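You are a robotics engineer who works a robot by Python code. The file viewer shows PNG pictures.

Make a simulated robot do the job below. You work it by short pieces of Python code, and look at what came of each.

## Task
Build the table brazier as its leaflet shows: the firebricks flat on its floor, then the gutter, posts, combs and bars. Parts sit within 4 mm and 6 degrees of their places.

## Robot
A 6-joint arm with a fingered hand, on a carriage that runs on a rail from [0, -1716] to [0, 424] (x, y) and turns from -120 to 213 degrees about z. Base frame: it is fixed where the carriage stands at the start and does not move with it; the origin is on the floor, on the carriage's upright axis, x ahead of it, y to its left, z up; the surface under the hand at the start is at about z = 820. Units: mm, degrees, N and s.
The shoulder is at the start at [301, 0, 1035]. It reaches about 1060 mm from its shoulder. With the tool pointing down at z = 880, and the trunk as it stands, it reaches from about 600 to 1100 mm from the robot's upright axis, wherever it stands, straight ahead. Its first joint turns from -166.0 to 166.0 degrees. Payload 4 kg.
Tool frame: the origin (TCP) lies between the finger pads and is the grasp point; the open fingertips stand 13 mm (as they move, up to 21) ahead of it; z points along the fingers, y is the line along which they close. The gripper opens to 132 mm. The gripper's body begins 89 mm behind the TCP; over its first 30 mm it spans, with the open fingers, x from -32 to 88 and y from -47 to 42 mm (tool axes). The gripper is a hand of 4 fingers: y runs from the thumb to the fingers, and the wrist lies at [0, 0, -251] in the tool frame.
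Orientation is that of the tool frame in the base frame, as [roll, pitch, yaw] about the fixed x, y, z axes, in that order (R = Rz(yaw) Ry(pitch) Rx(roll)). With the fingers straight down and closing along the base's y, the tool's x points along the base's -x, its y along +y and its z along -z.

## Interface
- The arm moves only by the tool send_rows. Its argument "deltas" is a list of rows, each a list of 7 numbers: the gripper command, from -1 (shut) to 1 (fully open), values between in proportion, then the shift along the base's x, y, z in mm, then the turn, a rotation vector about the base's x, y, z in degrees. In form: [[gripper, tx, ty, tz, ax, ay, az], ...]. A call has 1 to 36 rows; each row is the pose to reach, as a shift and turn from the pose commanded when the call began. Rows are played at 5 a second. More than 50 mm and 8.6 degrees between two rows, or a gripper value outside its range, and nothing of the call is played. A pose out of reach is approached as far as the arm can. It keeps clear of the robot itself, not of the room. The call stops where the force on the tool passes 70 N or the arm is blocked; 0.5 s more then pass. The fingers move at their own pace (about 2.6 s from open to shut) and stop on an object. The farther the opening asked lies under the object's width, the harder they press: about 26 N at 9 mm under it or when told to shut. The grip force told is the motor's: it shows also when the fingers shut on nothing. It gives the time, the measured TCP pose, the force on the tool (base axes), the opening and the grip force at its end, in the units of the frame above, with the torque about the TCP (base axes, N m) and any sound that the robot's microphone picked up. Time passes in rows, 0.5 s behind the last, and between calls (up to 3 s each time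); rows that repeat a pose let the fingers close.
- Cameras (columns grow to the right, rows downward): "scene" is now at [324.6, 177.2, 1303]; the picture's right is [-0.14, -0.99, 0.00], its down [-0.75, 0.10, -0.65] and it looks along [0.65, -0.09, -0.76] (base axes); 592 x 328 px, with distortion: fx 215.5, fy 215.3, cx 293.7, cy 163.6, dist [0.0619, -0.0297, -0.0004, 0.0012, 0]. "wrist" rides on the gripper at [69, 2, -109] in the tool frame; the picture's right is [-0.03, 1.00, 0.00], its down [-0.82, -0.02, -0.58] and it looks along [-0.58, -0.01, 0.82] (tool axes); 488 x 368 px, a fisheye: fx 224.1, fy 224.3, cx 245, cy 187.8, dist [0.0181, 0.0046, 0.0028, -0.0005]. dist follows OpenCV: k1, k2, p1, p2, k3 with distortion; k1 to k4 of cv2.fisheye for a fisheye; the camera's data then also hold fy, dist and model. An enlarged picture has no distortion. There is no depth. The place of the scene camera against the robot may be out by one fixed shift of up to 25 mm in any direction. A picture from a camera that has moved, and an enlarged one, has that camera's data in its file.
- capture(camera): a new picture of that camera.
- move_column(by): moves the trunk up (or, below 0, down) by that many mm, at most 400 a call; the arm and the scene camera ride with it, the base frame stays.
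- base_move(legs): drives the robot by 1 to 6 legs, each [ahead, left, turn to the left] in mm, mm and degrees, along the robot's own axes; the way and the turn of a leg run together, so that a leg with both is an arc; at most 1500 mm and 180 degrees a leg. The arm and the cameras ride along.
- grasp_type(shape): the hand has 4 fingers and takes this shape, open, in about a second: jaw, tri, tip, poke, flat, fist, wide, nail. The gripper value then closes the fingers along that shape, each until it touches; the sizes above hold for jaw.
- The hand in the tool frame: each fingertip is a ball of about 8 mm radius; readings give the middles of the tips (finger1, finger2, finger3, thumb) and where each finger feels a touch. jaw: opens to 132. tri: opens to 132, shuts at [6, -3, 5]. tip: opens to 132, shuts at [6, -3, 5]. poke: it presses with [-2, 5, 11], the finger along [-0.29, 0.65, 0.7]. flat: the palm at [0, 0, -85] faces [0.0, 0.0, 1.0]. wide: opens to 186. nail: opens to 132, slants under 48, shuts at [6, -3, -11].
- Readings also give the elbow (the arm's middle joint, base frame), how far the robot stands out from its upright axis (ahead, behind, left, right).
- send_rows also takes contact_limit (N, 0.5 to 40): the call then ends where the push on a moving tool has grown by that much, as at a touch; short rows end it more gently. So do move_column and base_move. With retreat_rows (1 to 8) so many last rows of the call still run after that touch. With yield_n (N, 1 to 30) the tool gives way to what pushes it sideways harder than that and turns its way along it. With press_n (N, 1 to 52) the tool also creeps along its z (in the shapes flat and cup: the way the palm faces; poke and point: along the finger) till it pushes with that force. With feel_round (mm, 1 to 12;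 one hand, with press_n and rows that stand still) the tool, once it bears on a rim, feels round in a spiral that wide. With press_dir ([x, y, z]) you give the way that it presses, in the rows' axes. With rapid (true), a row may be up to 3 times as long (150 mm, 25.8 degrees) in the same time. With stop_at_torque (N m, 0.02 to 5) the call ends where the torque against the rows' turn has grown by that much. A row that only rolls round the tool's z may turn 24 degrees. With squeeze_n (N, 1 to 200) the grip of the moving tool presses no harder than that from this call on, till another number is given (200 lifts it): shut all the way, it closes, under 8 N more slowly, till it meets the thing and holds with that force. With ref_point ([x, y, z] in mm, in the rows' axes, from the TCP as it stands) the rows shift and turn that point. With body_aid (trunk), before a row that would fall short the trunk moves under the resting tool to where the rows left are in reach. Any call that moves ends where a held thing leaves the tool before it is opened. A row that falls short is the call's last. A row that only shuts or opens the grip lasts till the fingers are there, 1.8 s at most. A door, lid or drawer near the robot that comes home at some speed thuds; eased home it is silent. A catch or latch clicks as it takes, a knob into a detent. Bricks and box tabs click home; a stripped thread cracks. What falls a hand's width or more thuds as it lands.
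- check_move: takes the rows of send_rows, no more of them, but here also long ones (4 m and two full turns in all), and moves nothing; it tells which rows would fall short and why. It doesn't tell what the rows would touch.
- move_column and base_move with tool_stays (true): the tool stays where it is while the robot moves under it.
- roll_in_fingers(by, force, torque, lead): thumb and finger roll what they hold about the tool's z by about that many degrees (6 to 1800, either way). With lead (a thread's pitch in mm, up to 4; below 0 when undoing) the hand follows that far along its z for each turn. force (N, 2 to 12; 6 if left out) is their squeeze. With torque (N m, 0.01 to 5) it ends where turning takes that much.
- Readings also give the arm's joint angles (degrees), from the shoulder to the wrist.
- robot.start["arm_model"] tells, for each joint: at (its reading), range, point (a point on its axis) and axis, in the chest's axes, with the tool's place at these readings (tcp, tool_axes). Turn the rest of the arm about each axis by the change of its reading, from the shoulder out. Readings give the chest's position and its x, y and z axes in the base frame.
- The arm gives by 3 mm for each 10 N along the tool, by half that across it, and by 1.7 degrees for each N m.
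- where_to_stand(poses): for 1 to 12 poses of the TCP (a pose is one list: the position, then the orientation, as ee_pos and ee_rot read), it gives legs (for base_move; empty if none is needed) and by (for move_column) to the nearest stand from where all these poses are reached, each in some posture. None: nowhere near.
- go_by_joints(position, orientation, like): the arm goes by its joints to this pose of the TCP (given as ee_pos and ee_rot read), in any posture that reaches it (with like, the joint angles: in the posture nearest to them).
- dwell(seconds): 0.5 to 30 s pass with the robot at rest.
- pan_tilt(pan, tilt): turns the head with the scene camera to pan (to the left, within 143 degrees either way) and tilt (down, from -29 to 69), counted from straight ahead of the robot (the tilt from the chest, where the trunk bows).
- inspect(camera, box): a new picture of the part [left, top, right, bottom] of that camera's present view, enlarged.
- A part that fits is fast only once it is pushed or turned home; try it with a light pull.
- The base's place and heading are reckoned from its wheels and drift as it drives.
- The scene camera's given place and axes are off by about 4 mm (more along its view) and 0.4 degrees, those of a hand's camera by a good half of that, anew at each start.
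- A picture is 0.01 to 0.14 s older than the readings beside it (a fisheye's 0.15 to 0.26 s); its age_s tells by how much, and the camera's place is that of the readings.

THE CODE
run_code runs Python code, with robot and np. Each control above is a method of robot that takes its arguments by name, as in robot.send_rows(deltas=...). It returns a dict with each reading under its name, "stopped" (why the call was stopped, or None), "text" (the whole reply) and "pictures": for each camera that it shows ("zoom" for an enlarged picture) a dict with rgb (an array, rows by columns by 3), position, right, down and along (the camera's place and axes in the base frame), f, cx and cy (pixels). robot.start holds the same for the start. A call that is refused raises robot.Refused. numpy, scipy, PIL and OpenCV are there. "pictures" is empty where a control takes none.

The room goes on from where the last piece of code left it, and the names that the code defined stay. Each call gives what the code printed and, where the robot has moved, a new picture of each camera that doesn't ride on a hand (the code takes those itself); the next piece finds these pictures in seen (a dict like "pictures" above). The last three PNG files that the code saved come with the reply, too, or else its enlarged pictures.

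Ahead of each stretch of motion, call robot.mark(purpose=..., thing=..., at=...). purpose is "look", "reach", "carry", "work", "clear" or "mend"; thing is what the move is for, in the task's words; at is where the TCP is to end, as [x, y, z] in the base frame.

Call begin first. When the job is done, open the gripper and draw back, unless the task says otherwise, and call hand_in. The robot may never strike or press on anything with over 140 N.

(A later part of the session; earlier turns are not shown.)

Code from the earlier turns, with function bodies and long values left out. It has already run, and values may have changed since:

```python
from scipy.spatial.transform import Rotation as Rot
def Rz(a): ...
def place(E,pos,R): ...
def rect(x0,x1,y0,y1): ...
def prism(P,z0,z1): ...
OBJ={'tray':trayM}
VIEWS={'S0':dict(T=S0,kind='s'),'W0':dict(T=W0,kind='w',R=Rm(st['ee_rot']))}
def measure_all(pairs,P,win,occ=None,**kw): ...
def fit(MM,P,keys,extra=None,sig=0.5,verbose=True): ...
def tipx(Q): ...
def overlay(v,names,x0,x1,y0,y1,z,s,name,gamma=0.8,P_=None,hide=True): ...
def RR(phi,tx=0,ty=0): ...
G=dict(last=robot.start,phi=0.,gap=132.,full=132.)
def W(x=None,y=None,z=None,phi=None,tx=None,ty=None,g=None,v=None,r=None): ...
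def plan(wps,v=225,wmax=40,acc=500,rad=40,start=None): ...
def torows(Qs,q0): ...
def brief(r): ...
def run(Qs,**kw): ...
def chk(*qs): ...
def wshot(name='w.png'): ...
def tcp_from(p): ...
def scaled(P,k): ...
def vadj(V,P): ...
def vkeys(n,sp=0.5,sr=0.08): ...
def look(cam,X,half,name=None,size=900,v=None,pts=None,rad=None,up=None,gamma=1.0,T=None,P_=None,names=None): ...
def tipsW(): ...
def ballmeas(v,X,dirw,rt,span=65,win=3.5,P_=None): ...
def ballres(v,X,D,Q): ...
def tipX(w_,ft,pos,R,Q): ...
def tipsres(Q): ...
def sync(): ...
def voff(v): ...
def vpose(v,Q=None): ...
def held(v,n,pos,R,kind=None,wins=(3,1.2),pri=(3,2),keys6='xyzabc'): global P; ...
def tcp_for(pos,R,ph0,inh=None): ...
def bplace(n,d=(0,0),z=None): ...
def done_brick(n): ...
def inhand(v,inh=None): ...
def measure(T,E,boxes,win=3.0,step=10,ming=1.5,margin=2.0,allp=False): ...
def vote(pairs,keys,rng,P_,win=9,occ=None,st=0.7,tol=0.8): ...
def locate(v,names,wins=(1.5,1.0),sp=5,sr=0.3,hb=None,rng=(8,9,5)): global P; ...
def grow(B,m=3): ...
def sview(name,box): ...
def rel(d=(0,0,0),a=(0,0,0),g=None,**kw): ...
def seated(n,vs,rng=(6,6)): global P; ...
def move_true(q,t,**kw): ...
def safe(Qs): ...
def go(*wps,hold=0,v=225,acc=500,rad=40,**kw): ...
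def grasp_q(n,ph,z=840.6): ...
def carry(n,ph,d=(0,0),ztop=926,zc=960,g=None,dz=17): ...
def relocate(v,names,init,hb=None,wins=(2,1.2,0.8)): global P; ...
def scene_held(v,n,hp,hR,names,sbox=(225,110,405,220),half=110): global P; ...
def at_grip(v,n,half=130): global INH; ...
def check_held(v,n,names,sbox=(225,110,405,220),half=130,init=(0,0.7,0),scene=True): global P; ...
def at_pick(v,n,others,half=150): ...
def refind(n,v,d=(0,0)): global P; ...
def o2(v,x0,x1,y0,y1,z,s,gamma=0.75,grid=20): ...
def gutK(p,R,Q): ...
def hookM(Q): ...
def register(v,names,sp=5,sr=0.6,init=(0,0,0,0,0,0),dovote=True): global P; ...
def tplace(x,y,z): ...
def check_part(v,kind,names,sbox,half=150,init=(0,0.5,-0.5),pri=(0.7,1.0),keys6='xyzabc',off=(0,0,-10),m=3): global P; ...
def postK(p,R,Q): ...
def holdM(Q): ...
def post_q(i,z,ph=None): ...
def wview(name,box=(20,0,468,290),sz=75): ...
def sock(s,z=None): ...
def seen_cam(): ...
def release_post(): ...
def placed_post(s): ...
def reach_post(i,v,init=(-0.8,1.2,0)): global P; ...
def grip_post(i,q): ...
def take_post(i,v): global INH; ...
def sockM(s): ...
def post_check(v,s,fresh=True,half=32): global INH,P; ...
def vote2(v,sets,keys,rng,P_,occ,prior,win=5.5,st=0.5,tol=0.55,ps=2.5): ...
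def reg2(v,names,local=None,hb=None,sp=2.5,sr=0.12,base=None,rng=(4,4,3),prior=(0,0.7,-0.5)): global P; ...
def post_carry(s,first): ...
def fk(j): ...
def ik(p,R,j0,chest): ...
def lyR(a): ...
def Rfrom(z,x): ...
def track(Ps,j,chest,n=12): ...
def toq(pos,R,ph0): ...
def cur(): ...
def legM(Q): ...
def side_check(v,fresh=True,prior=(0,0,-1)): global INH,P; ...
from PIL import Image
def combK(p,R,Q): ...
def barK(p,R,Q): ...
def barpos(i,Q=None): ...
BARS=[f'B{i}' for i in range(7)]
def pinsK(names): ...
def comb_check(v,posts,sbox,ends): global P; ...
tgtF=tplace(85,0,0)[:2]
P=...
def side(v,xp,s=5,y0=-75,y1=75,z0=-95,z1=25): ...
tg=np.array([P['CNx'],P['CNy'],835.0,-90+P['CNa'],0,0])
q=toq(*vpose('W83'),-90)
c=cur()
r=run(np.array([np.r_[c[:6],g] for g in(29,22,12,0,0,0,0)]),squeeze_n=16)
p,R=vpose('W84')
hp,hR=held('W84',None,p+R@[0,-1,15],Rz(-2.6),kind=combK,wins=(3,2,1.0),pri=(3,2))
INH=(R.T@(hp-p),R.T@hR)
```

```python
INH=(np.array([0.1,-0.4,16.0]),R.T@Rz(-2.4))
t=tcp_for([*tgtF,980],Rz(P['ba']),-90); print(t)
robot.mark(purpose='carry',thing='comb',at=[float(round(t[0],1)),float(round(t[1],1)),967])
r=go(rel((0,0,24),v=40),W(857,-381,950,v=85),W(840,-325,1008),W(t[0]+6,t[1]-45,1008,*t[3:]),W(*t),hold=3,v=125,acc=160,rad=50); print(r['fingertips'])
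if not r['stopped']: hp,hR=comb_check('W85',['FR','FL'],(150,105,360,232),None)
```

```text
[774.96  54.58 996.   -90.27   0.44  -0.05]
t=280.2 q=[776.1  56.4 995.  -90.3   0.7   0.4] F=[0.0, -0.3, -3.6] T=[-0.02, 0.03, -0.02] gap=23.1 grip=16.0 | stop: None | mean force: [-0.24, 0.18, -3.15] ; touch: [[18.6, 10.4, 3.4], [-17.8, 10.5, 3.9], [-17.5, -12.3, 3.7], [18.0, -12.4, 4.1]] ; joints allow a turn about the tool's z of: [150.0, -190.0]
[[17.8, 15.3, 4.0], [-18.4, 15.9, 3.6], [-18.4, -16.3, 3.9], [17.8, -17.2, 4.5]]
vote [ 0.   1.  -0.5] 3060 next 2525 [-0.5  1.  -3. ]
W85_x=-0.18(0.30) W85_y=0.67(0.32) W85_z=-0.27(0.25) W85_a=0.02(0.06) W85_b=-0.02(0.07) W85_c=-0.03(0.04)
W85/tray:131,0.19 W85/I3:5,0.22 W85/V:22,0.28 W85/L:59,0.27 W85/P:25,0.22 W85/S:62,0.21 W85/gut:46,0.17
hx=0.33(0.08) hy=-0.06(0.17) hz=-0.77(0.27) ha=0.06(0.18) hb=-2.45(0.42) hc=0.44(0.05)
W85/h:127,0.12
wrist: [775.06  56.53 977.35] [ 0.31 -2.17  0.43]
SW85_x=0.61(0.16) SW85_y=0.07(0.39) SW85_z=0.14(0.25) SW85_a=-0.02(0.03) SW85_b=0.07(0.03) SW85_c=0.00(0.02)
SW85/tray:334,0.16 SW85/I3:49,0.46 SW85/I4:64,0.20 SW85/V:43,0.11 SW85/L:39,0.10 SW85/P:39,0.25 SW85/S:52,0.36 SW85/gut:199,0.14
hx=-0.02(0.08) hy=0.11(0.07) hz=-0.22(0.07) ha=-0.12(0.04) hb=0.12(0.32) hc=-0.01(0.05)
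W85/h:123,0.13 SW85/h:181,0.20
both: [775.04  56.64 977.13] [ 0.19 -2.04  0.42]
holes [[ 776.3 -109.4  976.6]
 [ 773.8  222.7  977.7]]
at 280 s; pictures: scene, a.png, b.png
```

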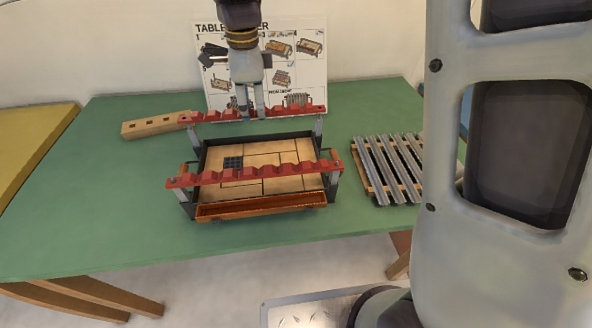

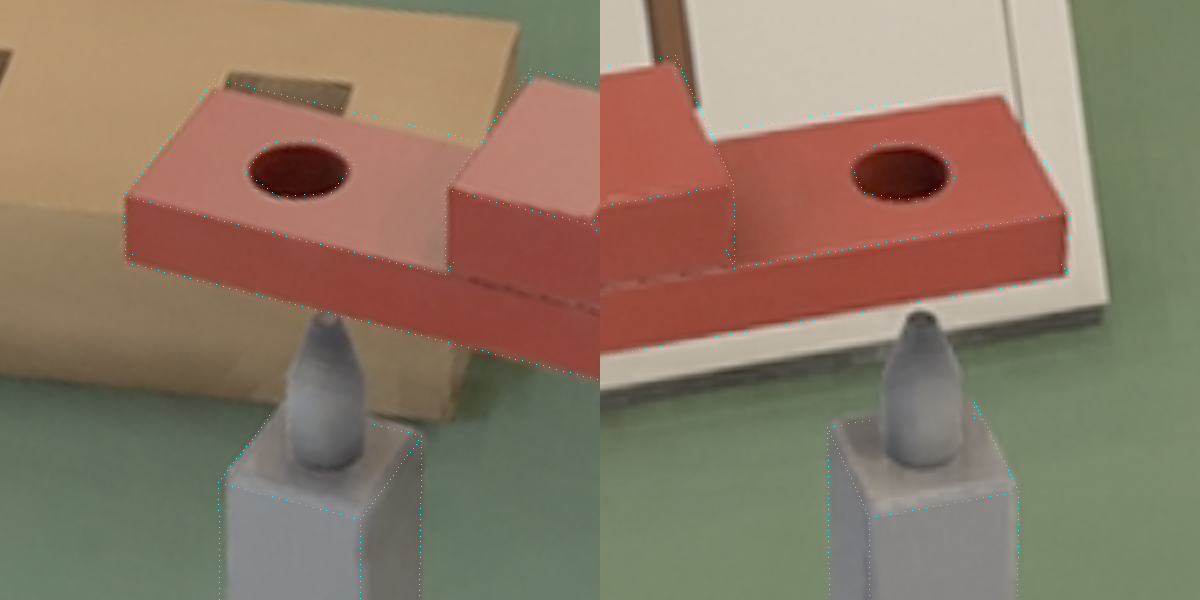

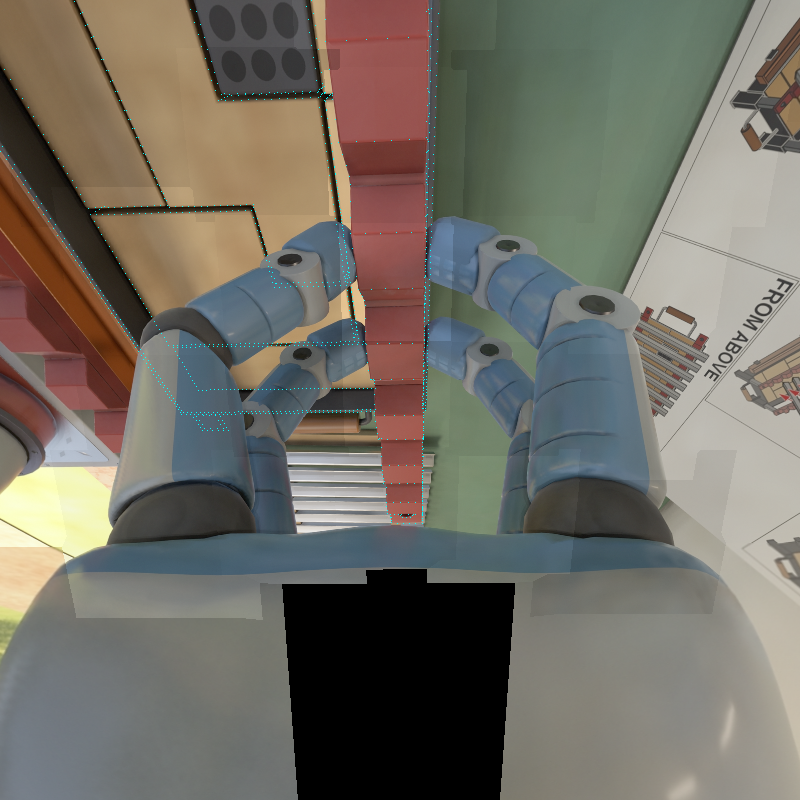

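```python
r=go(rel((-0.6,-2.0,-5),(-0.35,-0.15,0)),rel((-0.6,-2.0,-29),(-0.35,-0.15,0)),v=50,rad=3,contact_limit=7)
ims=[np.array(look('scene',X,30,v='SW85',names=['FR','FL'],size=600,gamma=0.7,up=(0,0,1))['I']) for X in([774.7,220.9,955],[774.4,-111,955])]
Image.fromarray(np.hstack(ims)).save('a.png')
```

```text
t=282.2 q=[775.    54.4  969.   -90.7    0.5   -0.01] F=[0.0, 0.7, 0.5] T=[0.03, -0.01, -0.06] gap=23.3 grip=15.6 | stop: stopped in row 4: the force on the tool changed by as much as was asked; the commanded pose now lies on the row's line, as far along as the tool got | touch: [[17.9, 9.2, 4.0], [-18.0, 11.1, 4.2], [-18.0, -11.4, 4.4], [18.3, -12.3, 4.2]] ; joints allow a turn about the tool's z of: [150.0, -190.0] ; stopped in row 4: the force on the tool changed by as much as was asked; the commanded pose now lies on the row's line, as far along as the tool got
at 282 s; pictures: scene, a.png
```

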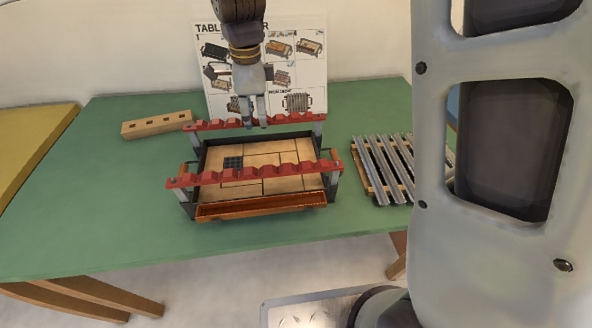

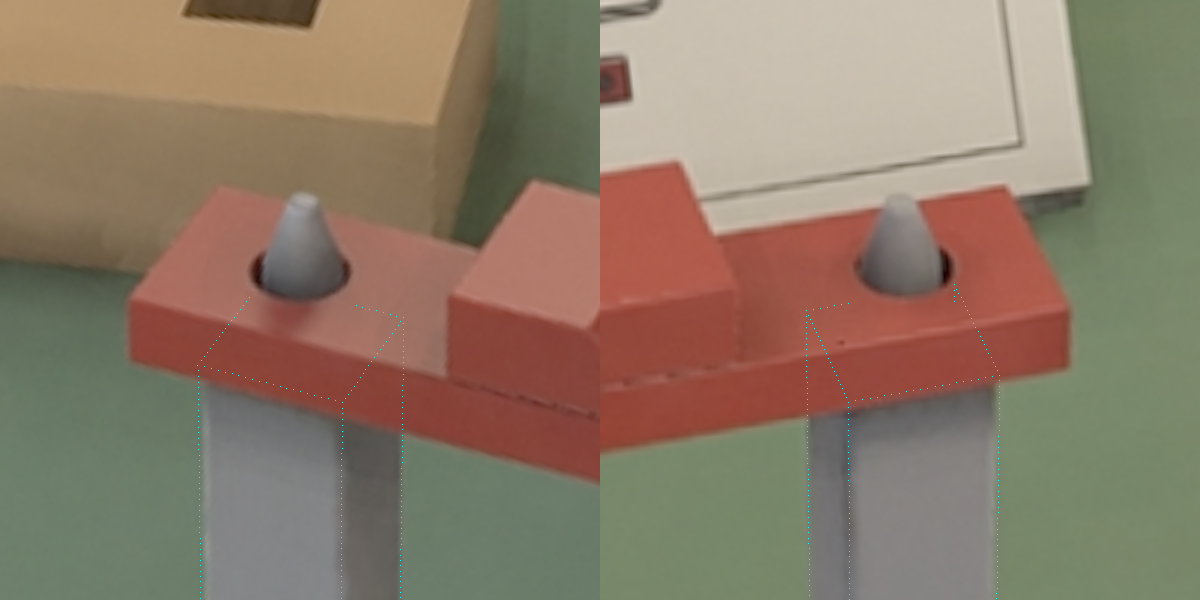

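```python
P.update(q1=72.,q2=88.,qy=143.,qz1=831.3,qz2=841.,qs=123.,qz3=829.3)
def rackE(Q):
    E=[];B=[]; R=Rz(Q['ra']); p=np.array([Q['rx'],Q['ry'],0])
    for s in(-1,1):
        a,b=sorted([s*Q['q1'],s*Q['q2']])
        E+=prism(rect(a,b,-Q['qy'],Q['qy']),Q['zt'],Q['qz1']); B.append((p,R,[a,-Q['qy'],Q['zt']],[b,Q['qy'],Q['qz1']]))
        for u in(-1,1): E+=[[(a,u*Q['qy'],Q['qz2']),(b,u*Q['qy'],Q['qz2'])]]+[[(x,u*Q['qy'],Q['qz1']),(x,u*Q['qy'],Q['qz2'])] for x in(a,b)]+[[(x,u*Q['qy'],Q['qz2']),(x,u*(Q['qy']-12),Q['qz2'])] for x in(a,b)]
        a,b=sorted([s*Q['qs'],s*Q['qy']])
        E+=prism(rect(-Q['q1'],Q['q1'],a,b),Q['zt'],Q['qz3']); B.append((p,R,[-Q['q1'],a,Q['zt']],[Q['q1'],b,Q['qz3']]))
    return place(E,p,R),B
OBJ['rack']=rackE
ims=[np.array(look('scene',X,45,v='S71',T=VIEWS['S71']['T'],names=['rack']+BARS,size=600,gamma=0.5,up=(0,0,1))['I']) for X in([755,-235,832],[605,-228,832],[745,-485,832],[595,-480,832])]
Image.fromarray(np.vstack([np.hstack(ims[:2]),np.hstack(ims[2:])])).save('a.png')
```

```text
at 282 s; pictures: a.png
```

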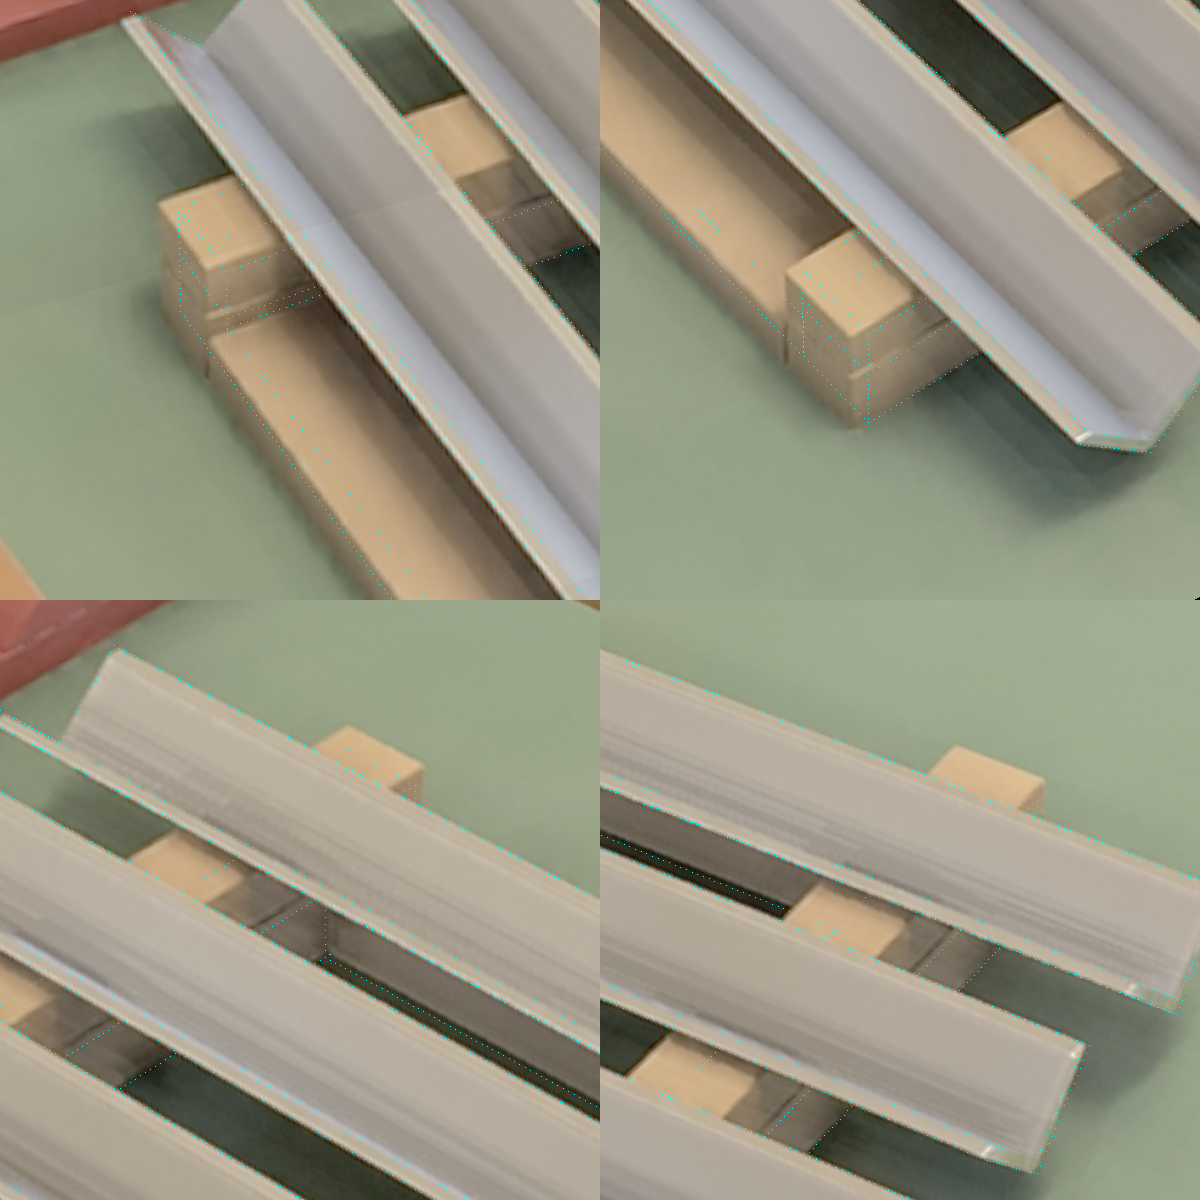

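```python
P.update(qy=146.,qs=125.)
vs=['S71','W72','W77','W83']
for win in(2.0,1.2):
    M=measure_all([(v,'rack') for v in vs],P,win,occ=['rack']+BARS,step=6,margin=1); P=fit(M,P,['q1','q2','qy','qz1','qz2','qs','qz3'])
ims=[np.array(look('scene',X,45,v='S71',T=VIEWS['S71']['T'],names=['rack']+BARS,size=600,gamma=0.5,up=(0,0,1))['I']) for X in([755,-235,832],[745,-485,832])]
Image.fromarray(np.hstack(ims)).save('a.png')
def finger(y):  # tool (y,z) chain for a tip at +y
    u=(y-9.5)/21; return np.array([[y,5.0],[26.7+16.9*u,-8.7-1.8*u],[41.2+11.3*u,-38-4*u],[26,-88]])
def clear(th,s,g,off,rad=8.6):
    """clearances of the outer finger: to side rail (left face 'off' mm right of the vertex) and table"""
    c=np.array([-0.7071*s+0.78,P['rz']+0.7071*s+0.78]); t=np.radians(th)
    e=np.array([-np.cos(t),-np.sin(t)]); zt=np.array([np.sin(t),-np.cos(t)]); tcp=c-5*zt
    F=finger(g/2+8); X=np.concatenate([np.linspace(F[i],F[i+1],20) for i in range(3)]); Wd=tcp+X[:,:1]*e+X[:,1:]*zt
    y0,y1=-off-(P['qy']-P['qs']),-off
    d=np.hypot(np.maximum(np.maximum(y0-Wd[:,0],Wd[:,0]-y1),0),np.maximum(Wd[:,1]-P['qz3'],0))
    return round(d.min()-rad,1),round(Wd[:,1].min()-rad-P['zt'],1)
for i in(0,1,2):
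    off=P['qs']-120+40*i
    for th in(25,30,35,40,45): print('bar',i,'th',th,[(s,g,clear(th,s,g,off)) for s in(14,16) for g in(2,8)])
```

```text
q1=72.46(0.13) q2=87.76(0.09) qy=146.09(0.10) qz1=832.02(0.14) qz2=842.87(0.18) qs=124.30(0.15) qz3=828.26(0.26)
S71/rack:174,0.14 W72/rack:26,0.25 W77/rack:28,0.28 W83/rack:23,0.43
q1=72.34(0.11) q2=87.87(0.09) qy=146.17(0.10) qz1=832.47(0.14) qz2=843.04(0.13) qs=124.43(0.14) qz3=828.88(0.16)
S71/rack:148,0.18 W72/rack:35,0.13 W77/rack:32,0.14 W83/rack:27,0.50
bar 0 th 25 [(14, 2, (np.float64(1.8), np.float64(11.3))), (14, 8, (np.float64(0.5), np.float64(10.1))), (16, 2, (np.float64(3.2), np.float64(12.7))), (16, 8, (np.float64(1.9), np.float64(11.5)))]
bar 0 th 30 [(14, 2, (np.float64(1.1), np.float64(10.6))), (14, 8, (np.float64(-0.4), np.float64(9.1))), (16, 2, (np.float64(2.5), np.float64(12.0))), (16, 8, (np.float64(1.0), np.float64(10.5)))]
bar 0 th 35 [(14, 2, (np.float64(0.4), np.float64(10.0))), (14, 8, (np.float64(-1.3), np.float64(8.3))), (16, 2, (np.float64(1.8), np.float64(11.4))), (16, 8, (np.float64(0.1), np.float64(9.7)))]
bar 0 th 40 [(14, 2, (np.float64(-0.5), np.float64(8.7))), (14, 8, (np.float64(-2.2), np.float64(7.3))), (16, 2, (np.float64(1.0), np.float64(10.1))), (16, 8, (np.float64(-0.7), np.float64(8.8)))]
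bar 0 th 45 [(14, 2, (np.float64(-2.1), np.float64(6.2))), (14, 8, (np.float64(-3.7), np.float64(4.7))), (16, 2, (np.float64(-0.5), np.float64(7.6))), (16, 8, (np.float64(-2.2), np.float64(6.1)))]
bar 1 th 25 [(14, 2, (np.float64(7.9), np.float64(11.3))), (14, 8, (np.float64(6.5), np.float64(10.1))), (16, 2, (np.float64(8.8), np.float64(12.7))), (16, 8, (np.float64(7.5), np.float64(11.5)))]
bar 1 th 30 [(14, 2, (np.float64(5.5), np.float64(10.6))), (14, 8, (np.float64(3.8), np.float64(9.1))), (16, 2, (np.float64(6.3), np.float64(12.0))), (16, 8, (np.float64(4.9), np.float64(10.5)))]
bar 1 th 35 [(14, 2, (np.float64(3.3), np.float64(10.0))), (14, 8, (np.float64(1.3), np.float64(8.3))), (16, 2, (np.float64(3.9), np.float64(11.4))), (16, 8, (np.float64(2.2), np.float64(9.7)))]
bar 1 th 40 [(14, 2, (np.float64(1.1), np.float64(8.7))), (14, 8, (np.float64(-0.9), np.float64(7.3))), (16, 2, (np.float64(1.8), np.float64(10.1))), (16, 8, (np.float64(-0.3), np.float64(8.8)))]
bar 1 th 45 [(14, 2, (np.float64(-1.4), np.float64(6.2))), (14, 8, (np.float64(-3.3), np.float64(4.7))), (16, 2, (np.float64(-0.5), np.float64(7.6))), (16, 8, (np.float64(-2.5), np.float64(6.1)))]
bar 2 th 25 [(14, 2, (np.float64(31.9), np.float64(11.3))), (14, 8, (np.float64(30.5), np.float64(10.1))), (16, 2, (np.float64(32.1), np.float64(12.7))), (16, 8, (np.float64(30.7), np.float64(11.5)))]
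bar 2 th 30 [(14, 2, (np.float64(27.3), np.float64(10.6))), (14, 8, (np.float64(26.0), np.float64(9.1))), (16, 2, (np.float64(27.7), np.float64(12.0))), (16, 8, (np.float64(26.4), np.float64(10.5)))]
bar 2 th 35 [(14, 2, (np.float64(22.4), np.float64(10.0))), (14, 8, (np.float64(21.2), np.float64(8.3))), (16, 2, (np.float64(22.9), np.float64(11.4))), (16, 8, (np.float64(21.7), np.float64(9.7)))]
bar 2 th 40 [(14, 2, (np.float64(17.8), np.float64(8.7))), (14, 8, (np.float64(16.4), np.float64(7.3))), (16, 2, (np.float64(18.1), np.float64(10.1))), (16, 8, (np.float64(16.8), np.float64(8.8)))]
bar 2 th 45 [(14, 2, (np.float64(13.8), np.float64(6.2))), (14, 8, (np.float64(12.1), np.float64(4.7))), (16, 2, (np.float64(13.8), np.float64(7.6))), (16, 8, (np.float64(12.3), np.float64(6.1)))]
at 282 s; pictures: a.png
```

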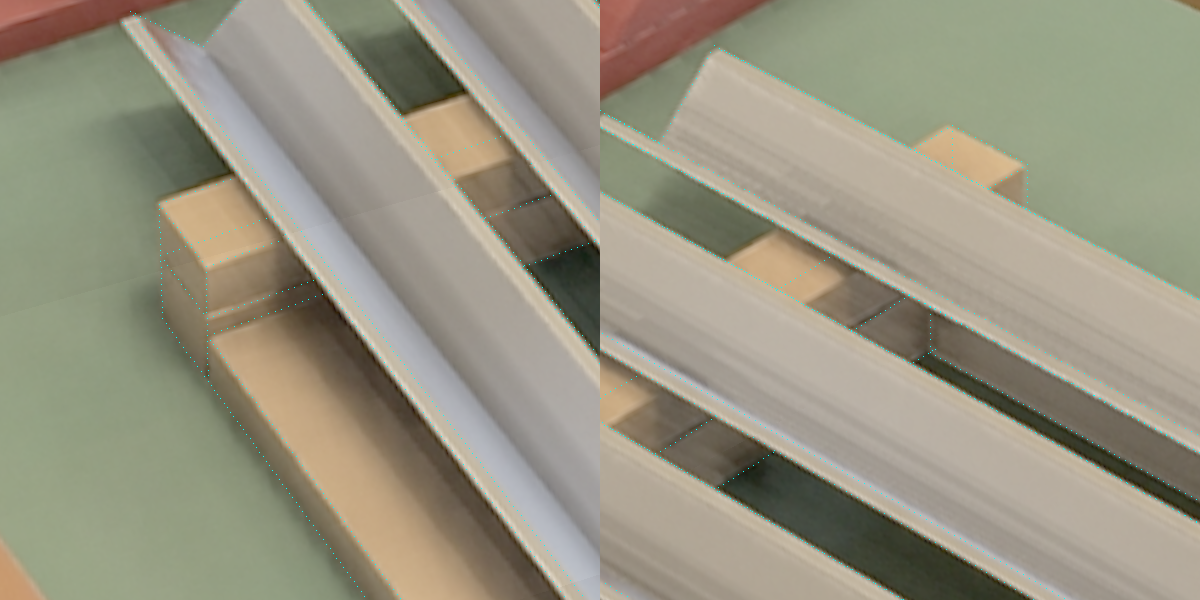

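```python
def bargrip(pb,Rb,th=45,s=13.5,back=0,ph=0,dx=0,lat=0):
    u=np.array([0,-1,1])/2**.5; n=np.array([0,1,1])/2**.5
    Rt=Rb@RR(ph,th,0); c=np.array(pb)+Rb@(u*(s+back)+n*(P['bt']/2+lat)+[dx,0,0])
    return toq(c-Rt@[0,-0.7,4.5],Rt,ph)
def notch(j): return np.r_[tplace(0,120-40*j,0)[:2],951+8+0.3]
qs=[bargrip(barpos(i),Rz(P['ra'])) for i in(0,6)]+[bargrip(notch(j),Rz(0)) for j in(0,6)]
print(np.round(qs,1))
chk(bargrip(barpos(0),Rz(P['ra']),38,15),qs[2],qs[1],qs[3])
```

```text
[[ 671.6 -494.2  846.4   -3.    44.9   -2.4]
 [ 684.1 -254.6  846.4   -3.    44.9   -2.4]
 [ 689.7  163.4  973.3    0.    45.    -0. ]
 [ 689.5  -76.6  973.3    0.    45.    -0. ]]
every row is in reach
fingertips at the last pose, as now bent (base frame): [[670.0, -64.0, 980.0], [706.0, -63.0, 981.0], [707.0, -86.0, 958.0], [671.0, -86.0, 958.0]]
at 282 s; pictures: scene
```

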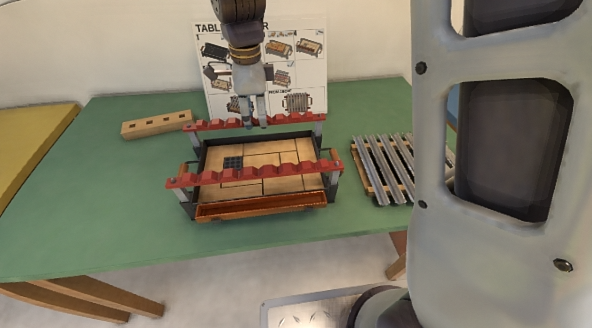

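```python
r=G['last']; j=np.array(r['joint angles']); ch=np.array(r['chest position'])
c=cur()
for ph in(0,-180):
    seq=[c,np.r_[720,-250,1020,(ph-90)/2,20,0],bargrip(barpos(0),Rz(P['ra']),38,15,ph=ph),np.r_[680,-400,1030,ph,42,0],bargrip(notch(0),Rz(0),ph=ph),bargrip(barpos(3),Rz(P['ra']),ph=ph),bargrip(notch(3),Rz(0),ph=ph),bargrip(barpos(6),Rz(P['ra']),ph=ph),bargrip(notch(6),Rz(0),ph=ph)]
    print(ph); track([(q[:3],RR(*q[3:6])) for q in seq],j,ch)
Image.fromarray(o2('S70',450,1000,-950,-400,820,1.6,grid=50)).save('a.png')
```

```text
0
    [ 720. -250. 1020.] [ 24.  12.   0. 113.  20.  65. -80.] 0.0 wrist [ 720. -336. 1256.] elbow [ 419. -201. 1441.]
    [ 672. -495.  848.] [  54.   47.    0.   91.   24.   75. -154.] 0.0 wrist [ 663. -649. 1046.] elbow [ 498. -420. 1297.]
    [ 680 -400 1030] [  48.   28.    0.   96.   27.   90. -146.] 0.0 wrist [ 680. -568. 1217.] elbow [ 456. -320. 1393.]
    [690. 163. 973.] [ -19.   16.    0.  128.   71.   45. -128.] 0.0 wrist [ 690.  -14. 1151.] elbow [ 449.  -97. 1431.]
    [ 678. -374.  846.] [  48.   42.    0.  106.   32.   70. -157.] 0.0 wrist [ 669. -552. 1024.] elbow [ 512. -380. 1323.]
    [690.  43. 973.] [  -2.   14.    0.  131.   62.   54. -135.] 0.0 wrist [ 690. -134. 1151.] elbow [ 442. -143. 1437.]
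    [ 684. -255.  846.] [  37.   36.    0.  120.   42.   61. -158.] 0.0 wrist [ 675. -432. 1024.] elbow [ 526. -319. 1353.]
    [689. -77. 973.] [  15.   15.    0.  129.   50.   62. -141.] 0.0 wrist [ 689. -254. 1151.] elbow [ 447. -188. 1433.]
-180
    [ 720. -250. 1020.] [ 24.  12.   0. 113.  20.  65.  10.] 0.0 wrist [ 720. -336. 1256.] elbow [ 419. -201. 1441.]
    [ 671. -496.  847.] [54. 47.  0. 91. 24. 75. 26.] 0.0 wrist [ 663. -650. 1045.] elbow [ 498. -421. 1296.]
    [ 680 -400 1030] [48. 28.  0. 96. 27. 90. 34.] 0.0 wrist [ 680. -568. 1217.] elbow [ 456. -320. 1393.]
    [690. 162. 972.] [-19.  16.   0. 128.  71.  45.  52.] 0.0 wrist [ 690.  -15. 1150.] elbow [ 450.  -97. 1431.]
    [ 678. -375.  845.] [ 48.  42.   0. 106.  32.  70.  23.] 0.0 wrist [ 668. -553. 1023.] elbow [ 513. -381. 1322.]
    [690.  42. 972.] [ -2.  14.   0. 131.  62.  54.  45.] 0.0 wrist [ 690. -135. 1150.] elbow [ 443. -143. 1437.]
    [ 684. -256.  845.] [ 37.  37.   0. 120.  42.  61.  22.] 0.0 wrist [ 675. -433. 1023.] elbow [ 527. -320. 1352.]
    [689. -78. 972.] [ 15.  16.   0. 129.  50.  62.  39.] 0.0 wrist [ 689. -255. 1150.] elbow [ 448. -188. 1433.]
at 282 s; pictures: a.png
```

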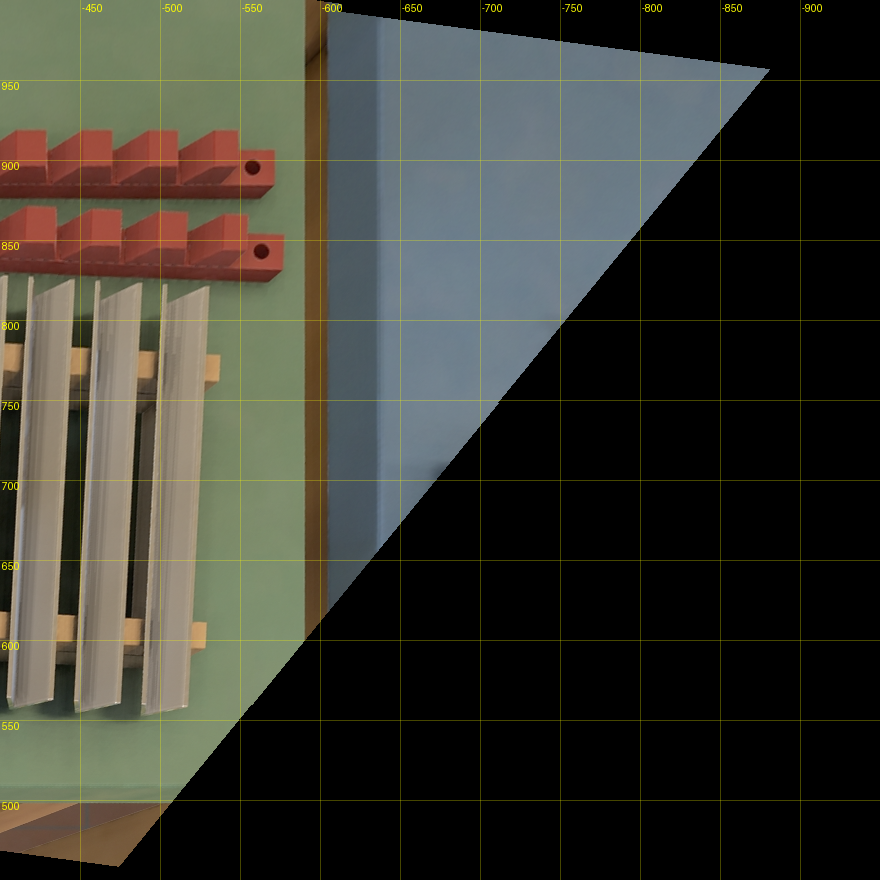

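```python
robot.mark(purpose='clear',thing='comb',at=[775,54,1005])
c=cur(); run(np.array([np.r_[c[:6],g] for g in(30,42)]))
PH=-180
tg=bargrip(barpos(0),Rz(P['ra']),38,15,ph=PH,lat=1.2); pre=bargrip(barpos(0),Rz(P['ra']),38,15,back=22,ph=PH,lat=1.2); print(tg,pre)
robot.mark(purpose='reach',thing='bar',at=list(map(float,np.round(tg[:3],1))))
go(rel((0,0,25),g=42,v=110),W(765,10,1022,-95,2,0,g=42),W(715,-270,1015,-145,22,-1,g=22),W(*(pre+[2,-10,45,0,0,0]),g=9),W(*pre),hold=3)
print(G['last']['fingertips'])
sync(); wview('W86',box=(20,0,468,330)); reg2('W86',BARS+['rack'],rng=(4,4,4),prior=(0,0.5,0)); q=toq(*vpose('W86'),PH); print(q,q-pre)
look('wrist',barpos(0)+[-10,-10,10],90,'a.png',v='W86',T=VIEWS['W86']['T'],names=['rack']+BARS,gamma=0.75,size=900);
```

```text
t=284.1 q=[774.2  53.4 967.9 -90.6   0.4  -0. ] F=[0.1, -1.1, 0.4] T=[0.01, -0.02, 0.01] gap=41.6 grip=0.0 | stop: None | mean force: [0.24, 0.03, 0.95] ; joints allow a turn about the tool's z of: [150.0, -190.0]
[ 671.52 -495.08  847.73 -183.     37.95   -1.99] [ 670.71 -510.61  863.29 -183.     37.95   -1.99]
t=288.4 q=[ 671.9  -508.6   865.1  -183.07   37.96   -1.82] F=[-0.5, 0.9, -0.6] T=[-0.02, -0.01, 0.02] gap=8.9 grip=0.0 | stop: None | mean force: [-0.16, 0.25, -0.05] ; joints allow a turn about the tool's z of: [140.0, -200.0]
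[[18.8, 12.4, 5.0], [-17.7, 12.9, 5.0], [-18.1, -13.0, 5.5], [17.7, -13.0, 5.0]]
vote [ 0.  -0.5  0.5] 4644 next 4493 [0.  1.5 1.5]
W86_x=-0.38(0.21) W86_y=-0.52(0.10) W86_z=1.31(0.19) W86_a=-0.16(0.03) W86_b=-0.04(0.04) W86_c=-0.07(0.04)
W86/B0:104,0.08 W86/B1:74,0.24 W86/B2:73,0.25 W86/B3:80,0.50 W86/B4:61,0.29 W86/B5:72,0.22 W86/B6:58,0.34 W86/rack:77,0.10
[ 670.61 -509.31  866.68 -183.09   37.75   -1.75] [-0.1   1.3   3.4  -0.1  -0.2   0.23]
at 288 s; pictures: scene, a.png
```

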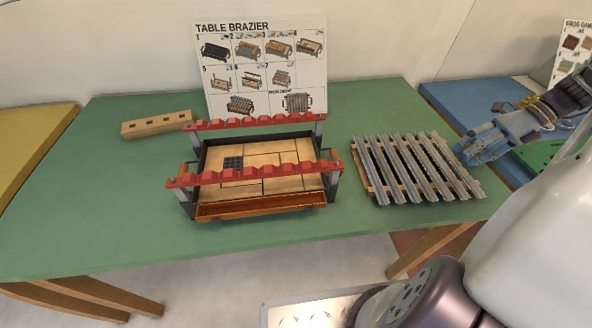

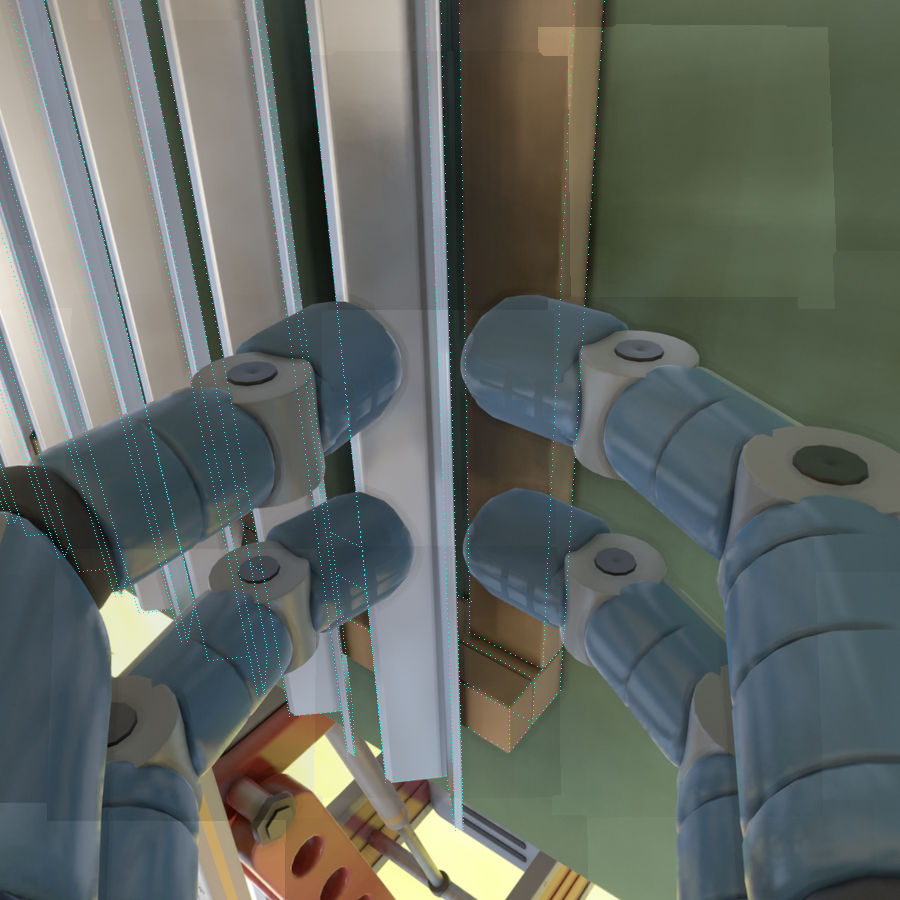

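```python
def barrel(v,pb,Rb):
    """tips in flange coordinates: x, s along flange, clearance to it, height"""
    p,R=vpose(v); t=(VIEWS[v]['tips']@R.T+p); l=(t-pb)@Rb; s=(l[:,2]-l[:,1])/2**.5; n=(l[:,2]+l[:,1])/2**.5
    print('tips x',np.round(l[:,0],1),'s',np.round(s,1),'clear',np.round(np.where(n>0,n-P['bt']-8,-n-8),1),'z',np.round(t[:,2],1))
mid=bargrip(barpos(0),Rz(P['ra']),38,15,back=14,ph=PH,lat=1.0); tg=bargrip(barpos(0),Rz(P['ra']),38,15,ph=PH,lat=1.0)
r=go(move_true(q,mid),move_true(q,tg),v=50,rad=3,hold=2,contact_limit=2.5)
sync(); wview('W87',box=(20,0,468,330)); reg2('W87',BARS[1:]+['rack'],rng=(3,3,3),prior=(0,0,1)); q=toq(*vpose('W87'),PH); print(q,q-tg); barrel('W87',barpos(0),Rz(P['ra']))
look('wrist',barpos(0)+[0,-10,10],70,'a.png',v='W87',T=VIEWS['W87']['T'],names=['rack']+BARS,gamma=0.75,size=900);
```

```text
t=290.1 q=[ 671.1  -500.2   848.7  -182.86   37.83   -2.32] F=[0.7, -0.7, 1.3] T=[0.02, 0.02, 0.02] gap=9.6 grip=0.2 | stop: stopped in row 4: the force on the tool changed by as much as was asked; the commanded pose now lies on the row's line, as far along as the tool got | touch: [-, [-18.1, 17.9, 11.6], -, -] ; joints allow a turn about the tool's z of: [140.0, -190.0] ; stopped in row 4: the force on the tool changed by as much as was asked; the commanded pose now lies on the row's line, as far along as the tool got
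vote [ 0.  -1.   1.5] 3910 next 3704 [0.  1.5 1.5]
W87_x=-0.13(0.20) W87_y=-1.11(0.12) W87_z=0.33(0.17) W87_a=0.23(0.03) W87_b=-0.02(0.04) W87_c=-0.01(0.05)
W87/B1:74,0.24 W87/B2:69,0.25 W87/B3:55,0.08 W87/B4:68,0.13 W87/B5:66,0.27 W87/B6:85,0.46 W87/rack:84,0.08
[ 670.54 -500.    850.21 -182.94   38.08   -2.21] [-0.97 -4.78  2.62  0.06  0.13 -0.22]
tips x [ 18.1 -18.4 -18.8  17. ] s [21.4 21.3 17.7 18.4] clear [4.5 5.1 2.4 2.6] z [838.7 838.2 853.8 854.4]
at 290 s; pictures: scene, a.png
```

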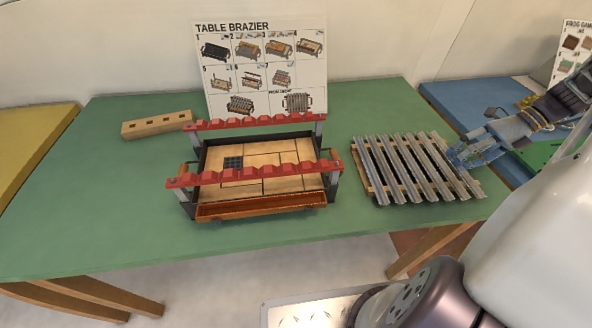

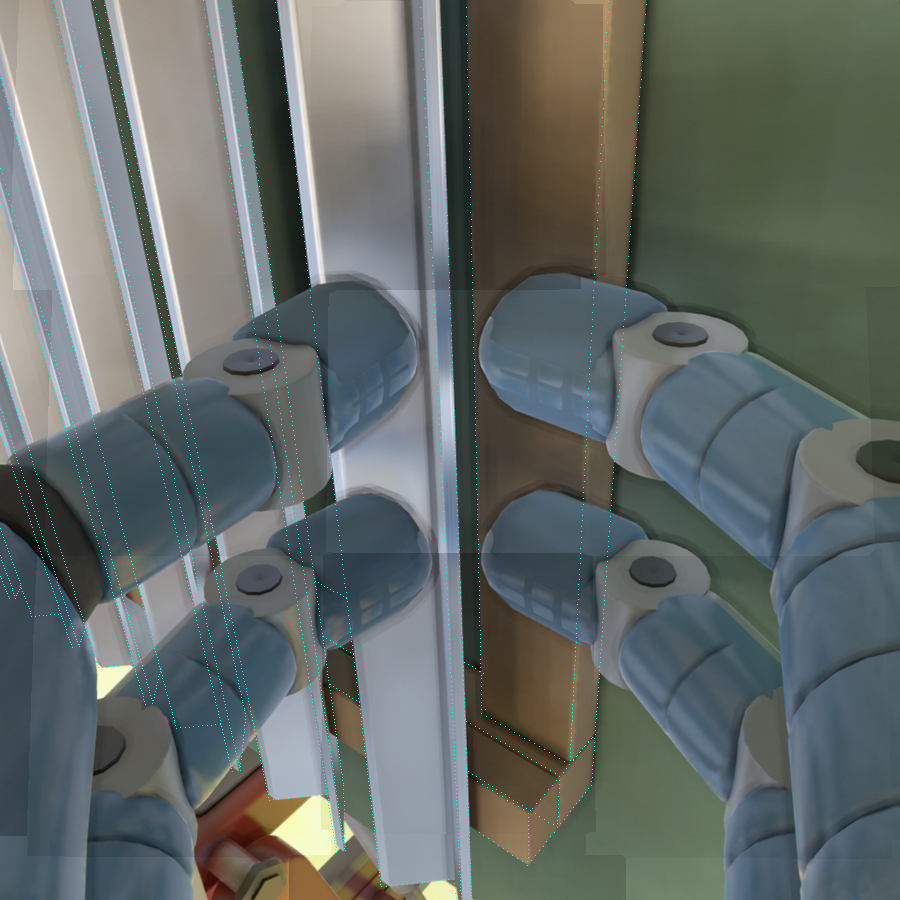

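```python
c=cur()
Qs=[np.r_[c[:6]+[0.2,2.0,0.3,0,-1,0],4],np.r_[c[:6]+[0.4,3.4,-0.4,0,-2.2,0],4],np.r_[c[:6]+[0.5,4.4,-1.0,0,-3,0],4],np.r_[c[:6]+[0.5,4.4,-1.0,0,-3,0],4],np.r_[c[:6]+[0.5,4.4,-1.0,0,-3,0],4]]
r=run(np.array(Qs),squeeze_n=12)
sync(); wview('W88',box=(20,0,468,330)); reg2('W88',BARS[1:]+['rack'],base='W87',rng=None); q=toq(*vpose('W88'),PH); print(q); barrel('W88',barpos(0),Rz(P['ra']))
look('wrist',barpos(0)+[0,-10,10],70,'a.png',v='W88',T=VIEWS['W88']['T'],names=['rack']+BARS,gamma=0.75,size=900);
```

```text
t=291.4 q=[ 672.2  -495.6   848.4  -183.01   35.03   -2.16] F=[-0.1, -3.5, 0.5] T=[0.01, 0.04, -0.03] gap=5.8 grip=5.6 | stop: None | mean force: [-0.63, -3.03, 1.25] ; touch: [[17.3, 1.5, 3.3], [-17.7, 2.0, 3.0], [-18.0, -0.9, 5.7], [17.1, -1.3, 5.1]] ; joints allow a turn about the tool's z of: [140.0, -190.0]
W88_x=-0.38(0.19) W88_y=-0.96(0.11) W88_z=1.08(0.16) W88_a=0.20(0.03) W88_b=0.05(0.04) W88_c=-0.07(0.05)
W88/B1:72,0.19 W88/B2:72,0.27 W88/B3:65,0.20 W88/B4:69,0.22 W88/B5:73,0.12 W88/B6:64,0.09 W88/rack:69,0.09
[ 671.13 -496.46  850.   -182.95   35.13   -2.09]
tips x [ 17.7 -18.6 -18.8  17.8] s [19.  20.  17.2 18.1] clear [-2.8 -2.3 -0.8 -1.3] z [842.2 842.5 851.2 851.5]
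at 291 s; pictures: scene, a.png
```

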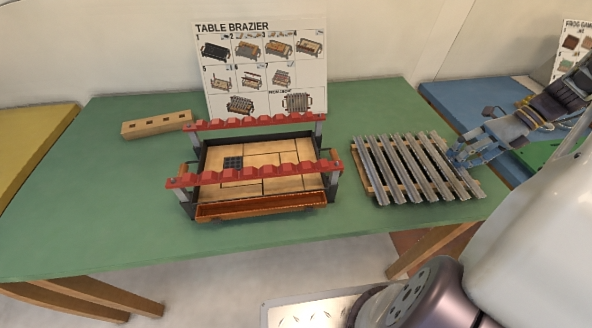

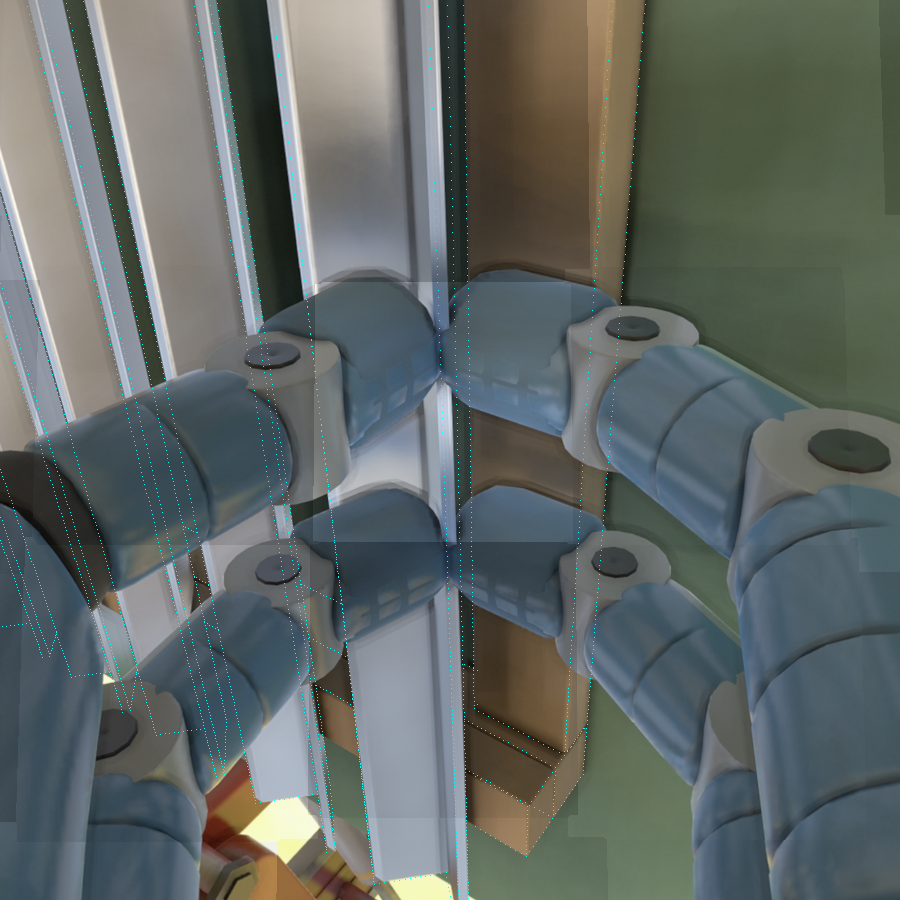

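```python
robot.mark(purpose='mend',thing='bar',at=[672,-492.5,848])
c=cur(); t=c[:6]+np.array([0.3,3.0,-0.6,0,1,0])
r=run(np.array([np.r_[c[:6],8.5],np.r_[c[:6]+0.6*(t-c[:6]),8.5],np.r_[t,8.5],np.r_[t,8.5],np.r_[t,8.5]])); print(r['fingertips'])
sync(); wview('W89',box=(20,0,468,330)); reg2('W89',BARS[1:]+['rack'],base='W88',rng=None); q=toq(*vpose('W89'),PH); print(q); barrel('W89',barpos(0),Rz(P['ra']))
look('wrist',barpos(0)+[0,-10,10],70,'a.png',v='W89',T=VIEWS['W89']['T'],names=['rack']+BARS,gamma=0.75,size=900);
```

```text
t=292.8 q=[ 672.3  -492.1   848.2  -182.84   35.83   -2.31] F=[-0.3, -1.8, 0.1] T=[-0.01, -0.04, -0.01] gap=8.6 grip=0.0 | stop: None | mean force: [0.02, -1.63, -0.15] ; touch: [[17.3, 2.2, 2.3], [-18.5, 1.2, 1.6], [-21.6, -5.4, 11.4], -] ; joints allow a turn about the tool's z of: [140.0, -190.0]
[[18.4, 9.5, 3.9], [-18.5, 9.9, 3.6], [-17.5, -8.5, 3.7], [18.6, -7.4, 3.4]]
W89_x=-0.32(0.19) W89_y=-0.81(0.11) W89_z=1.56(0.16) W89_a=0.14(0.03) W89_b=0.07(0.04) W89_c=-0.10(0.05)
W89/B1:74,0.18 W89/B2:70,0.23 W89/B3:61,0.17 W89/B4:56,0.08 W89/B5:71,0.09 W89/B6:60,0.07 W89/rack:68,0.07
[ 671.74 -492.24  849.19 -182.89   35.88   -2.12]
tips x [ 18.5 -18.4 -17.4  18.7] s [16.3 16.5 13.5 14.1] clear [-3.3 -2.8  2.8  1.9] z [840.6 840.4 851.1 850.9]
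at 293 s; pictures: scene, a.png
```

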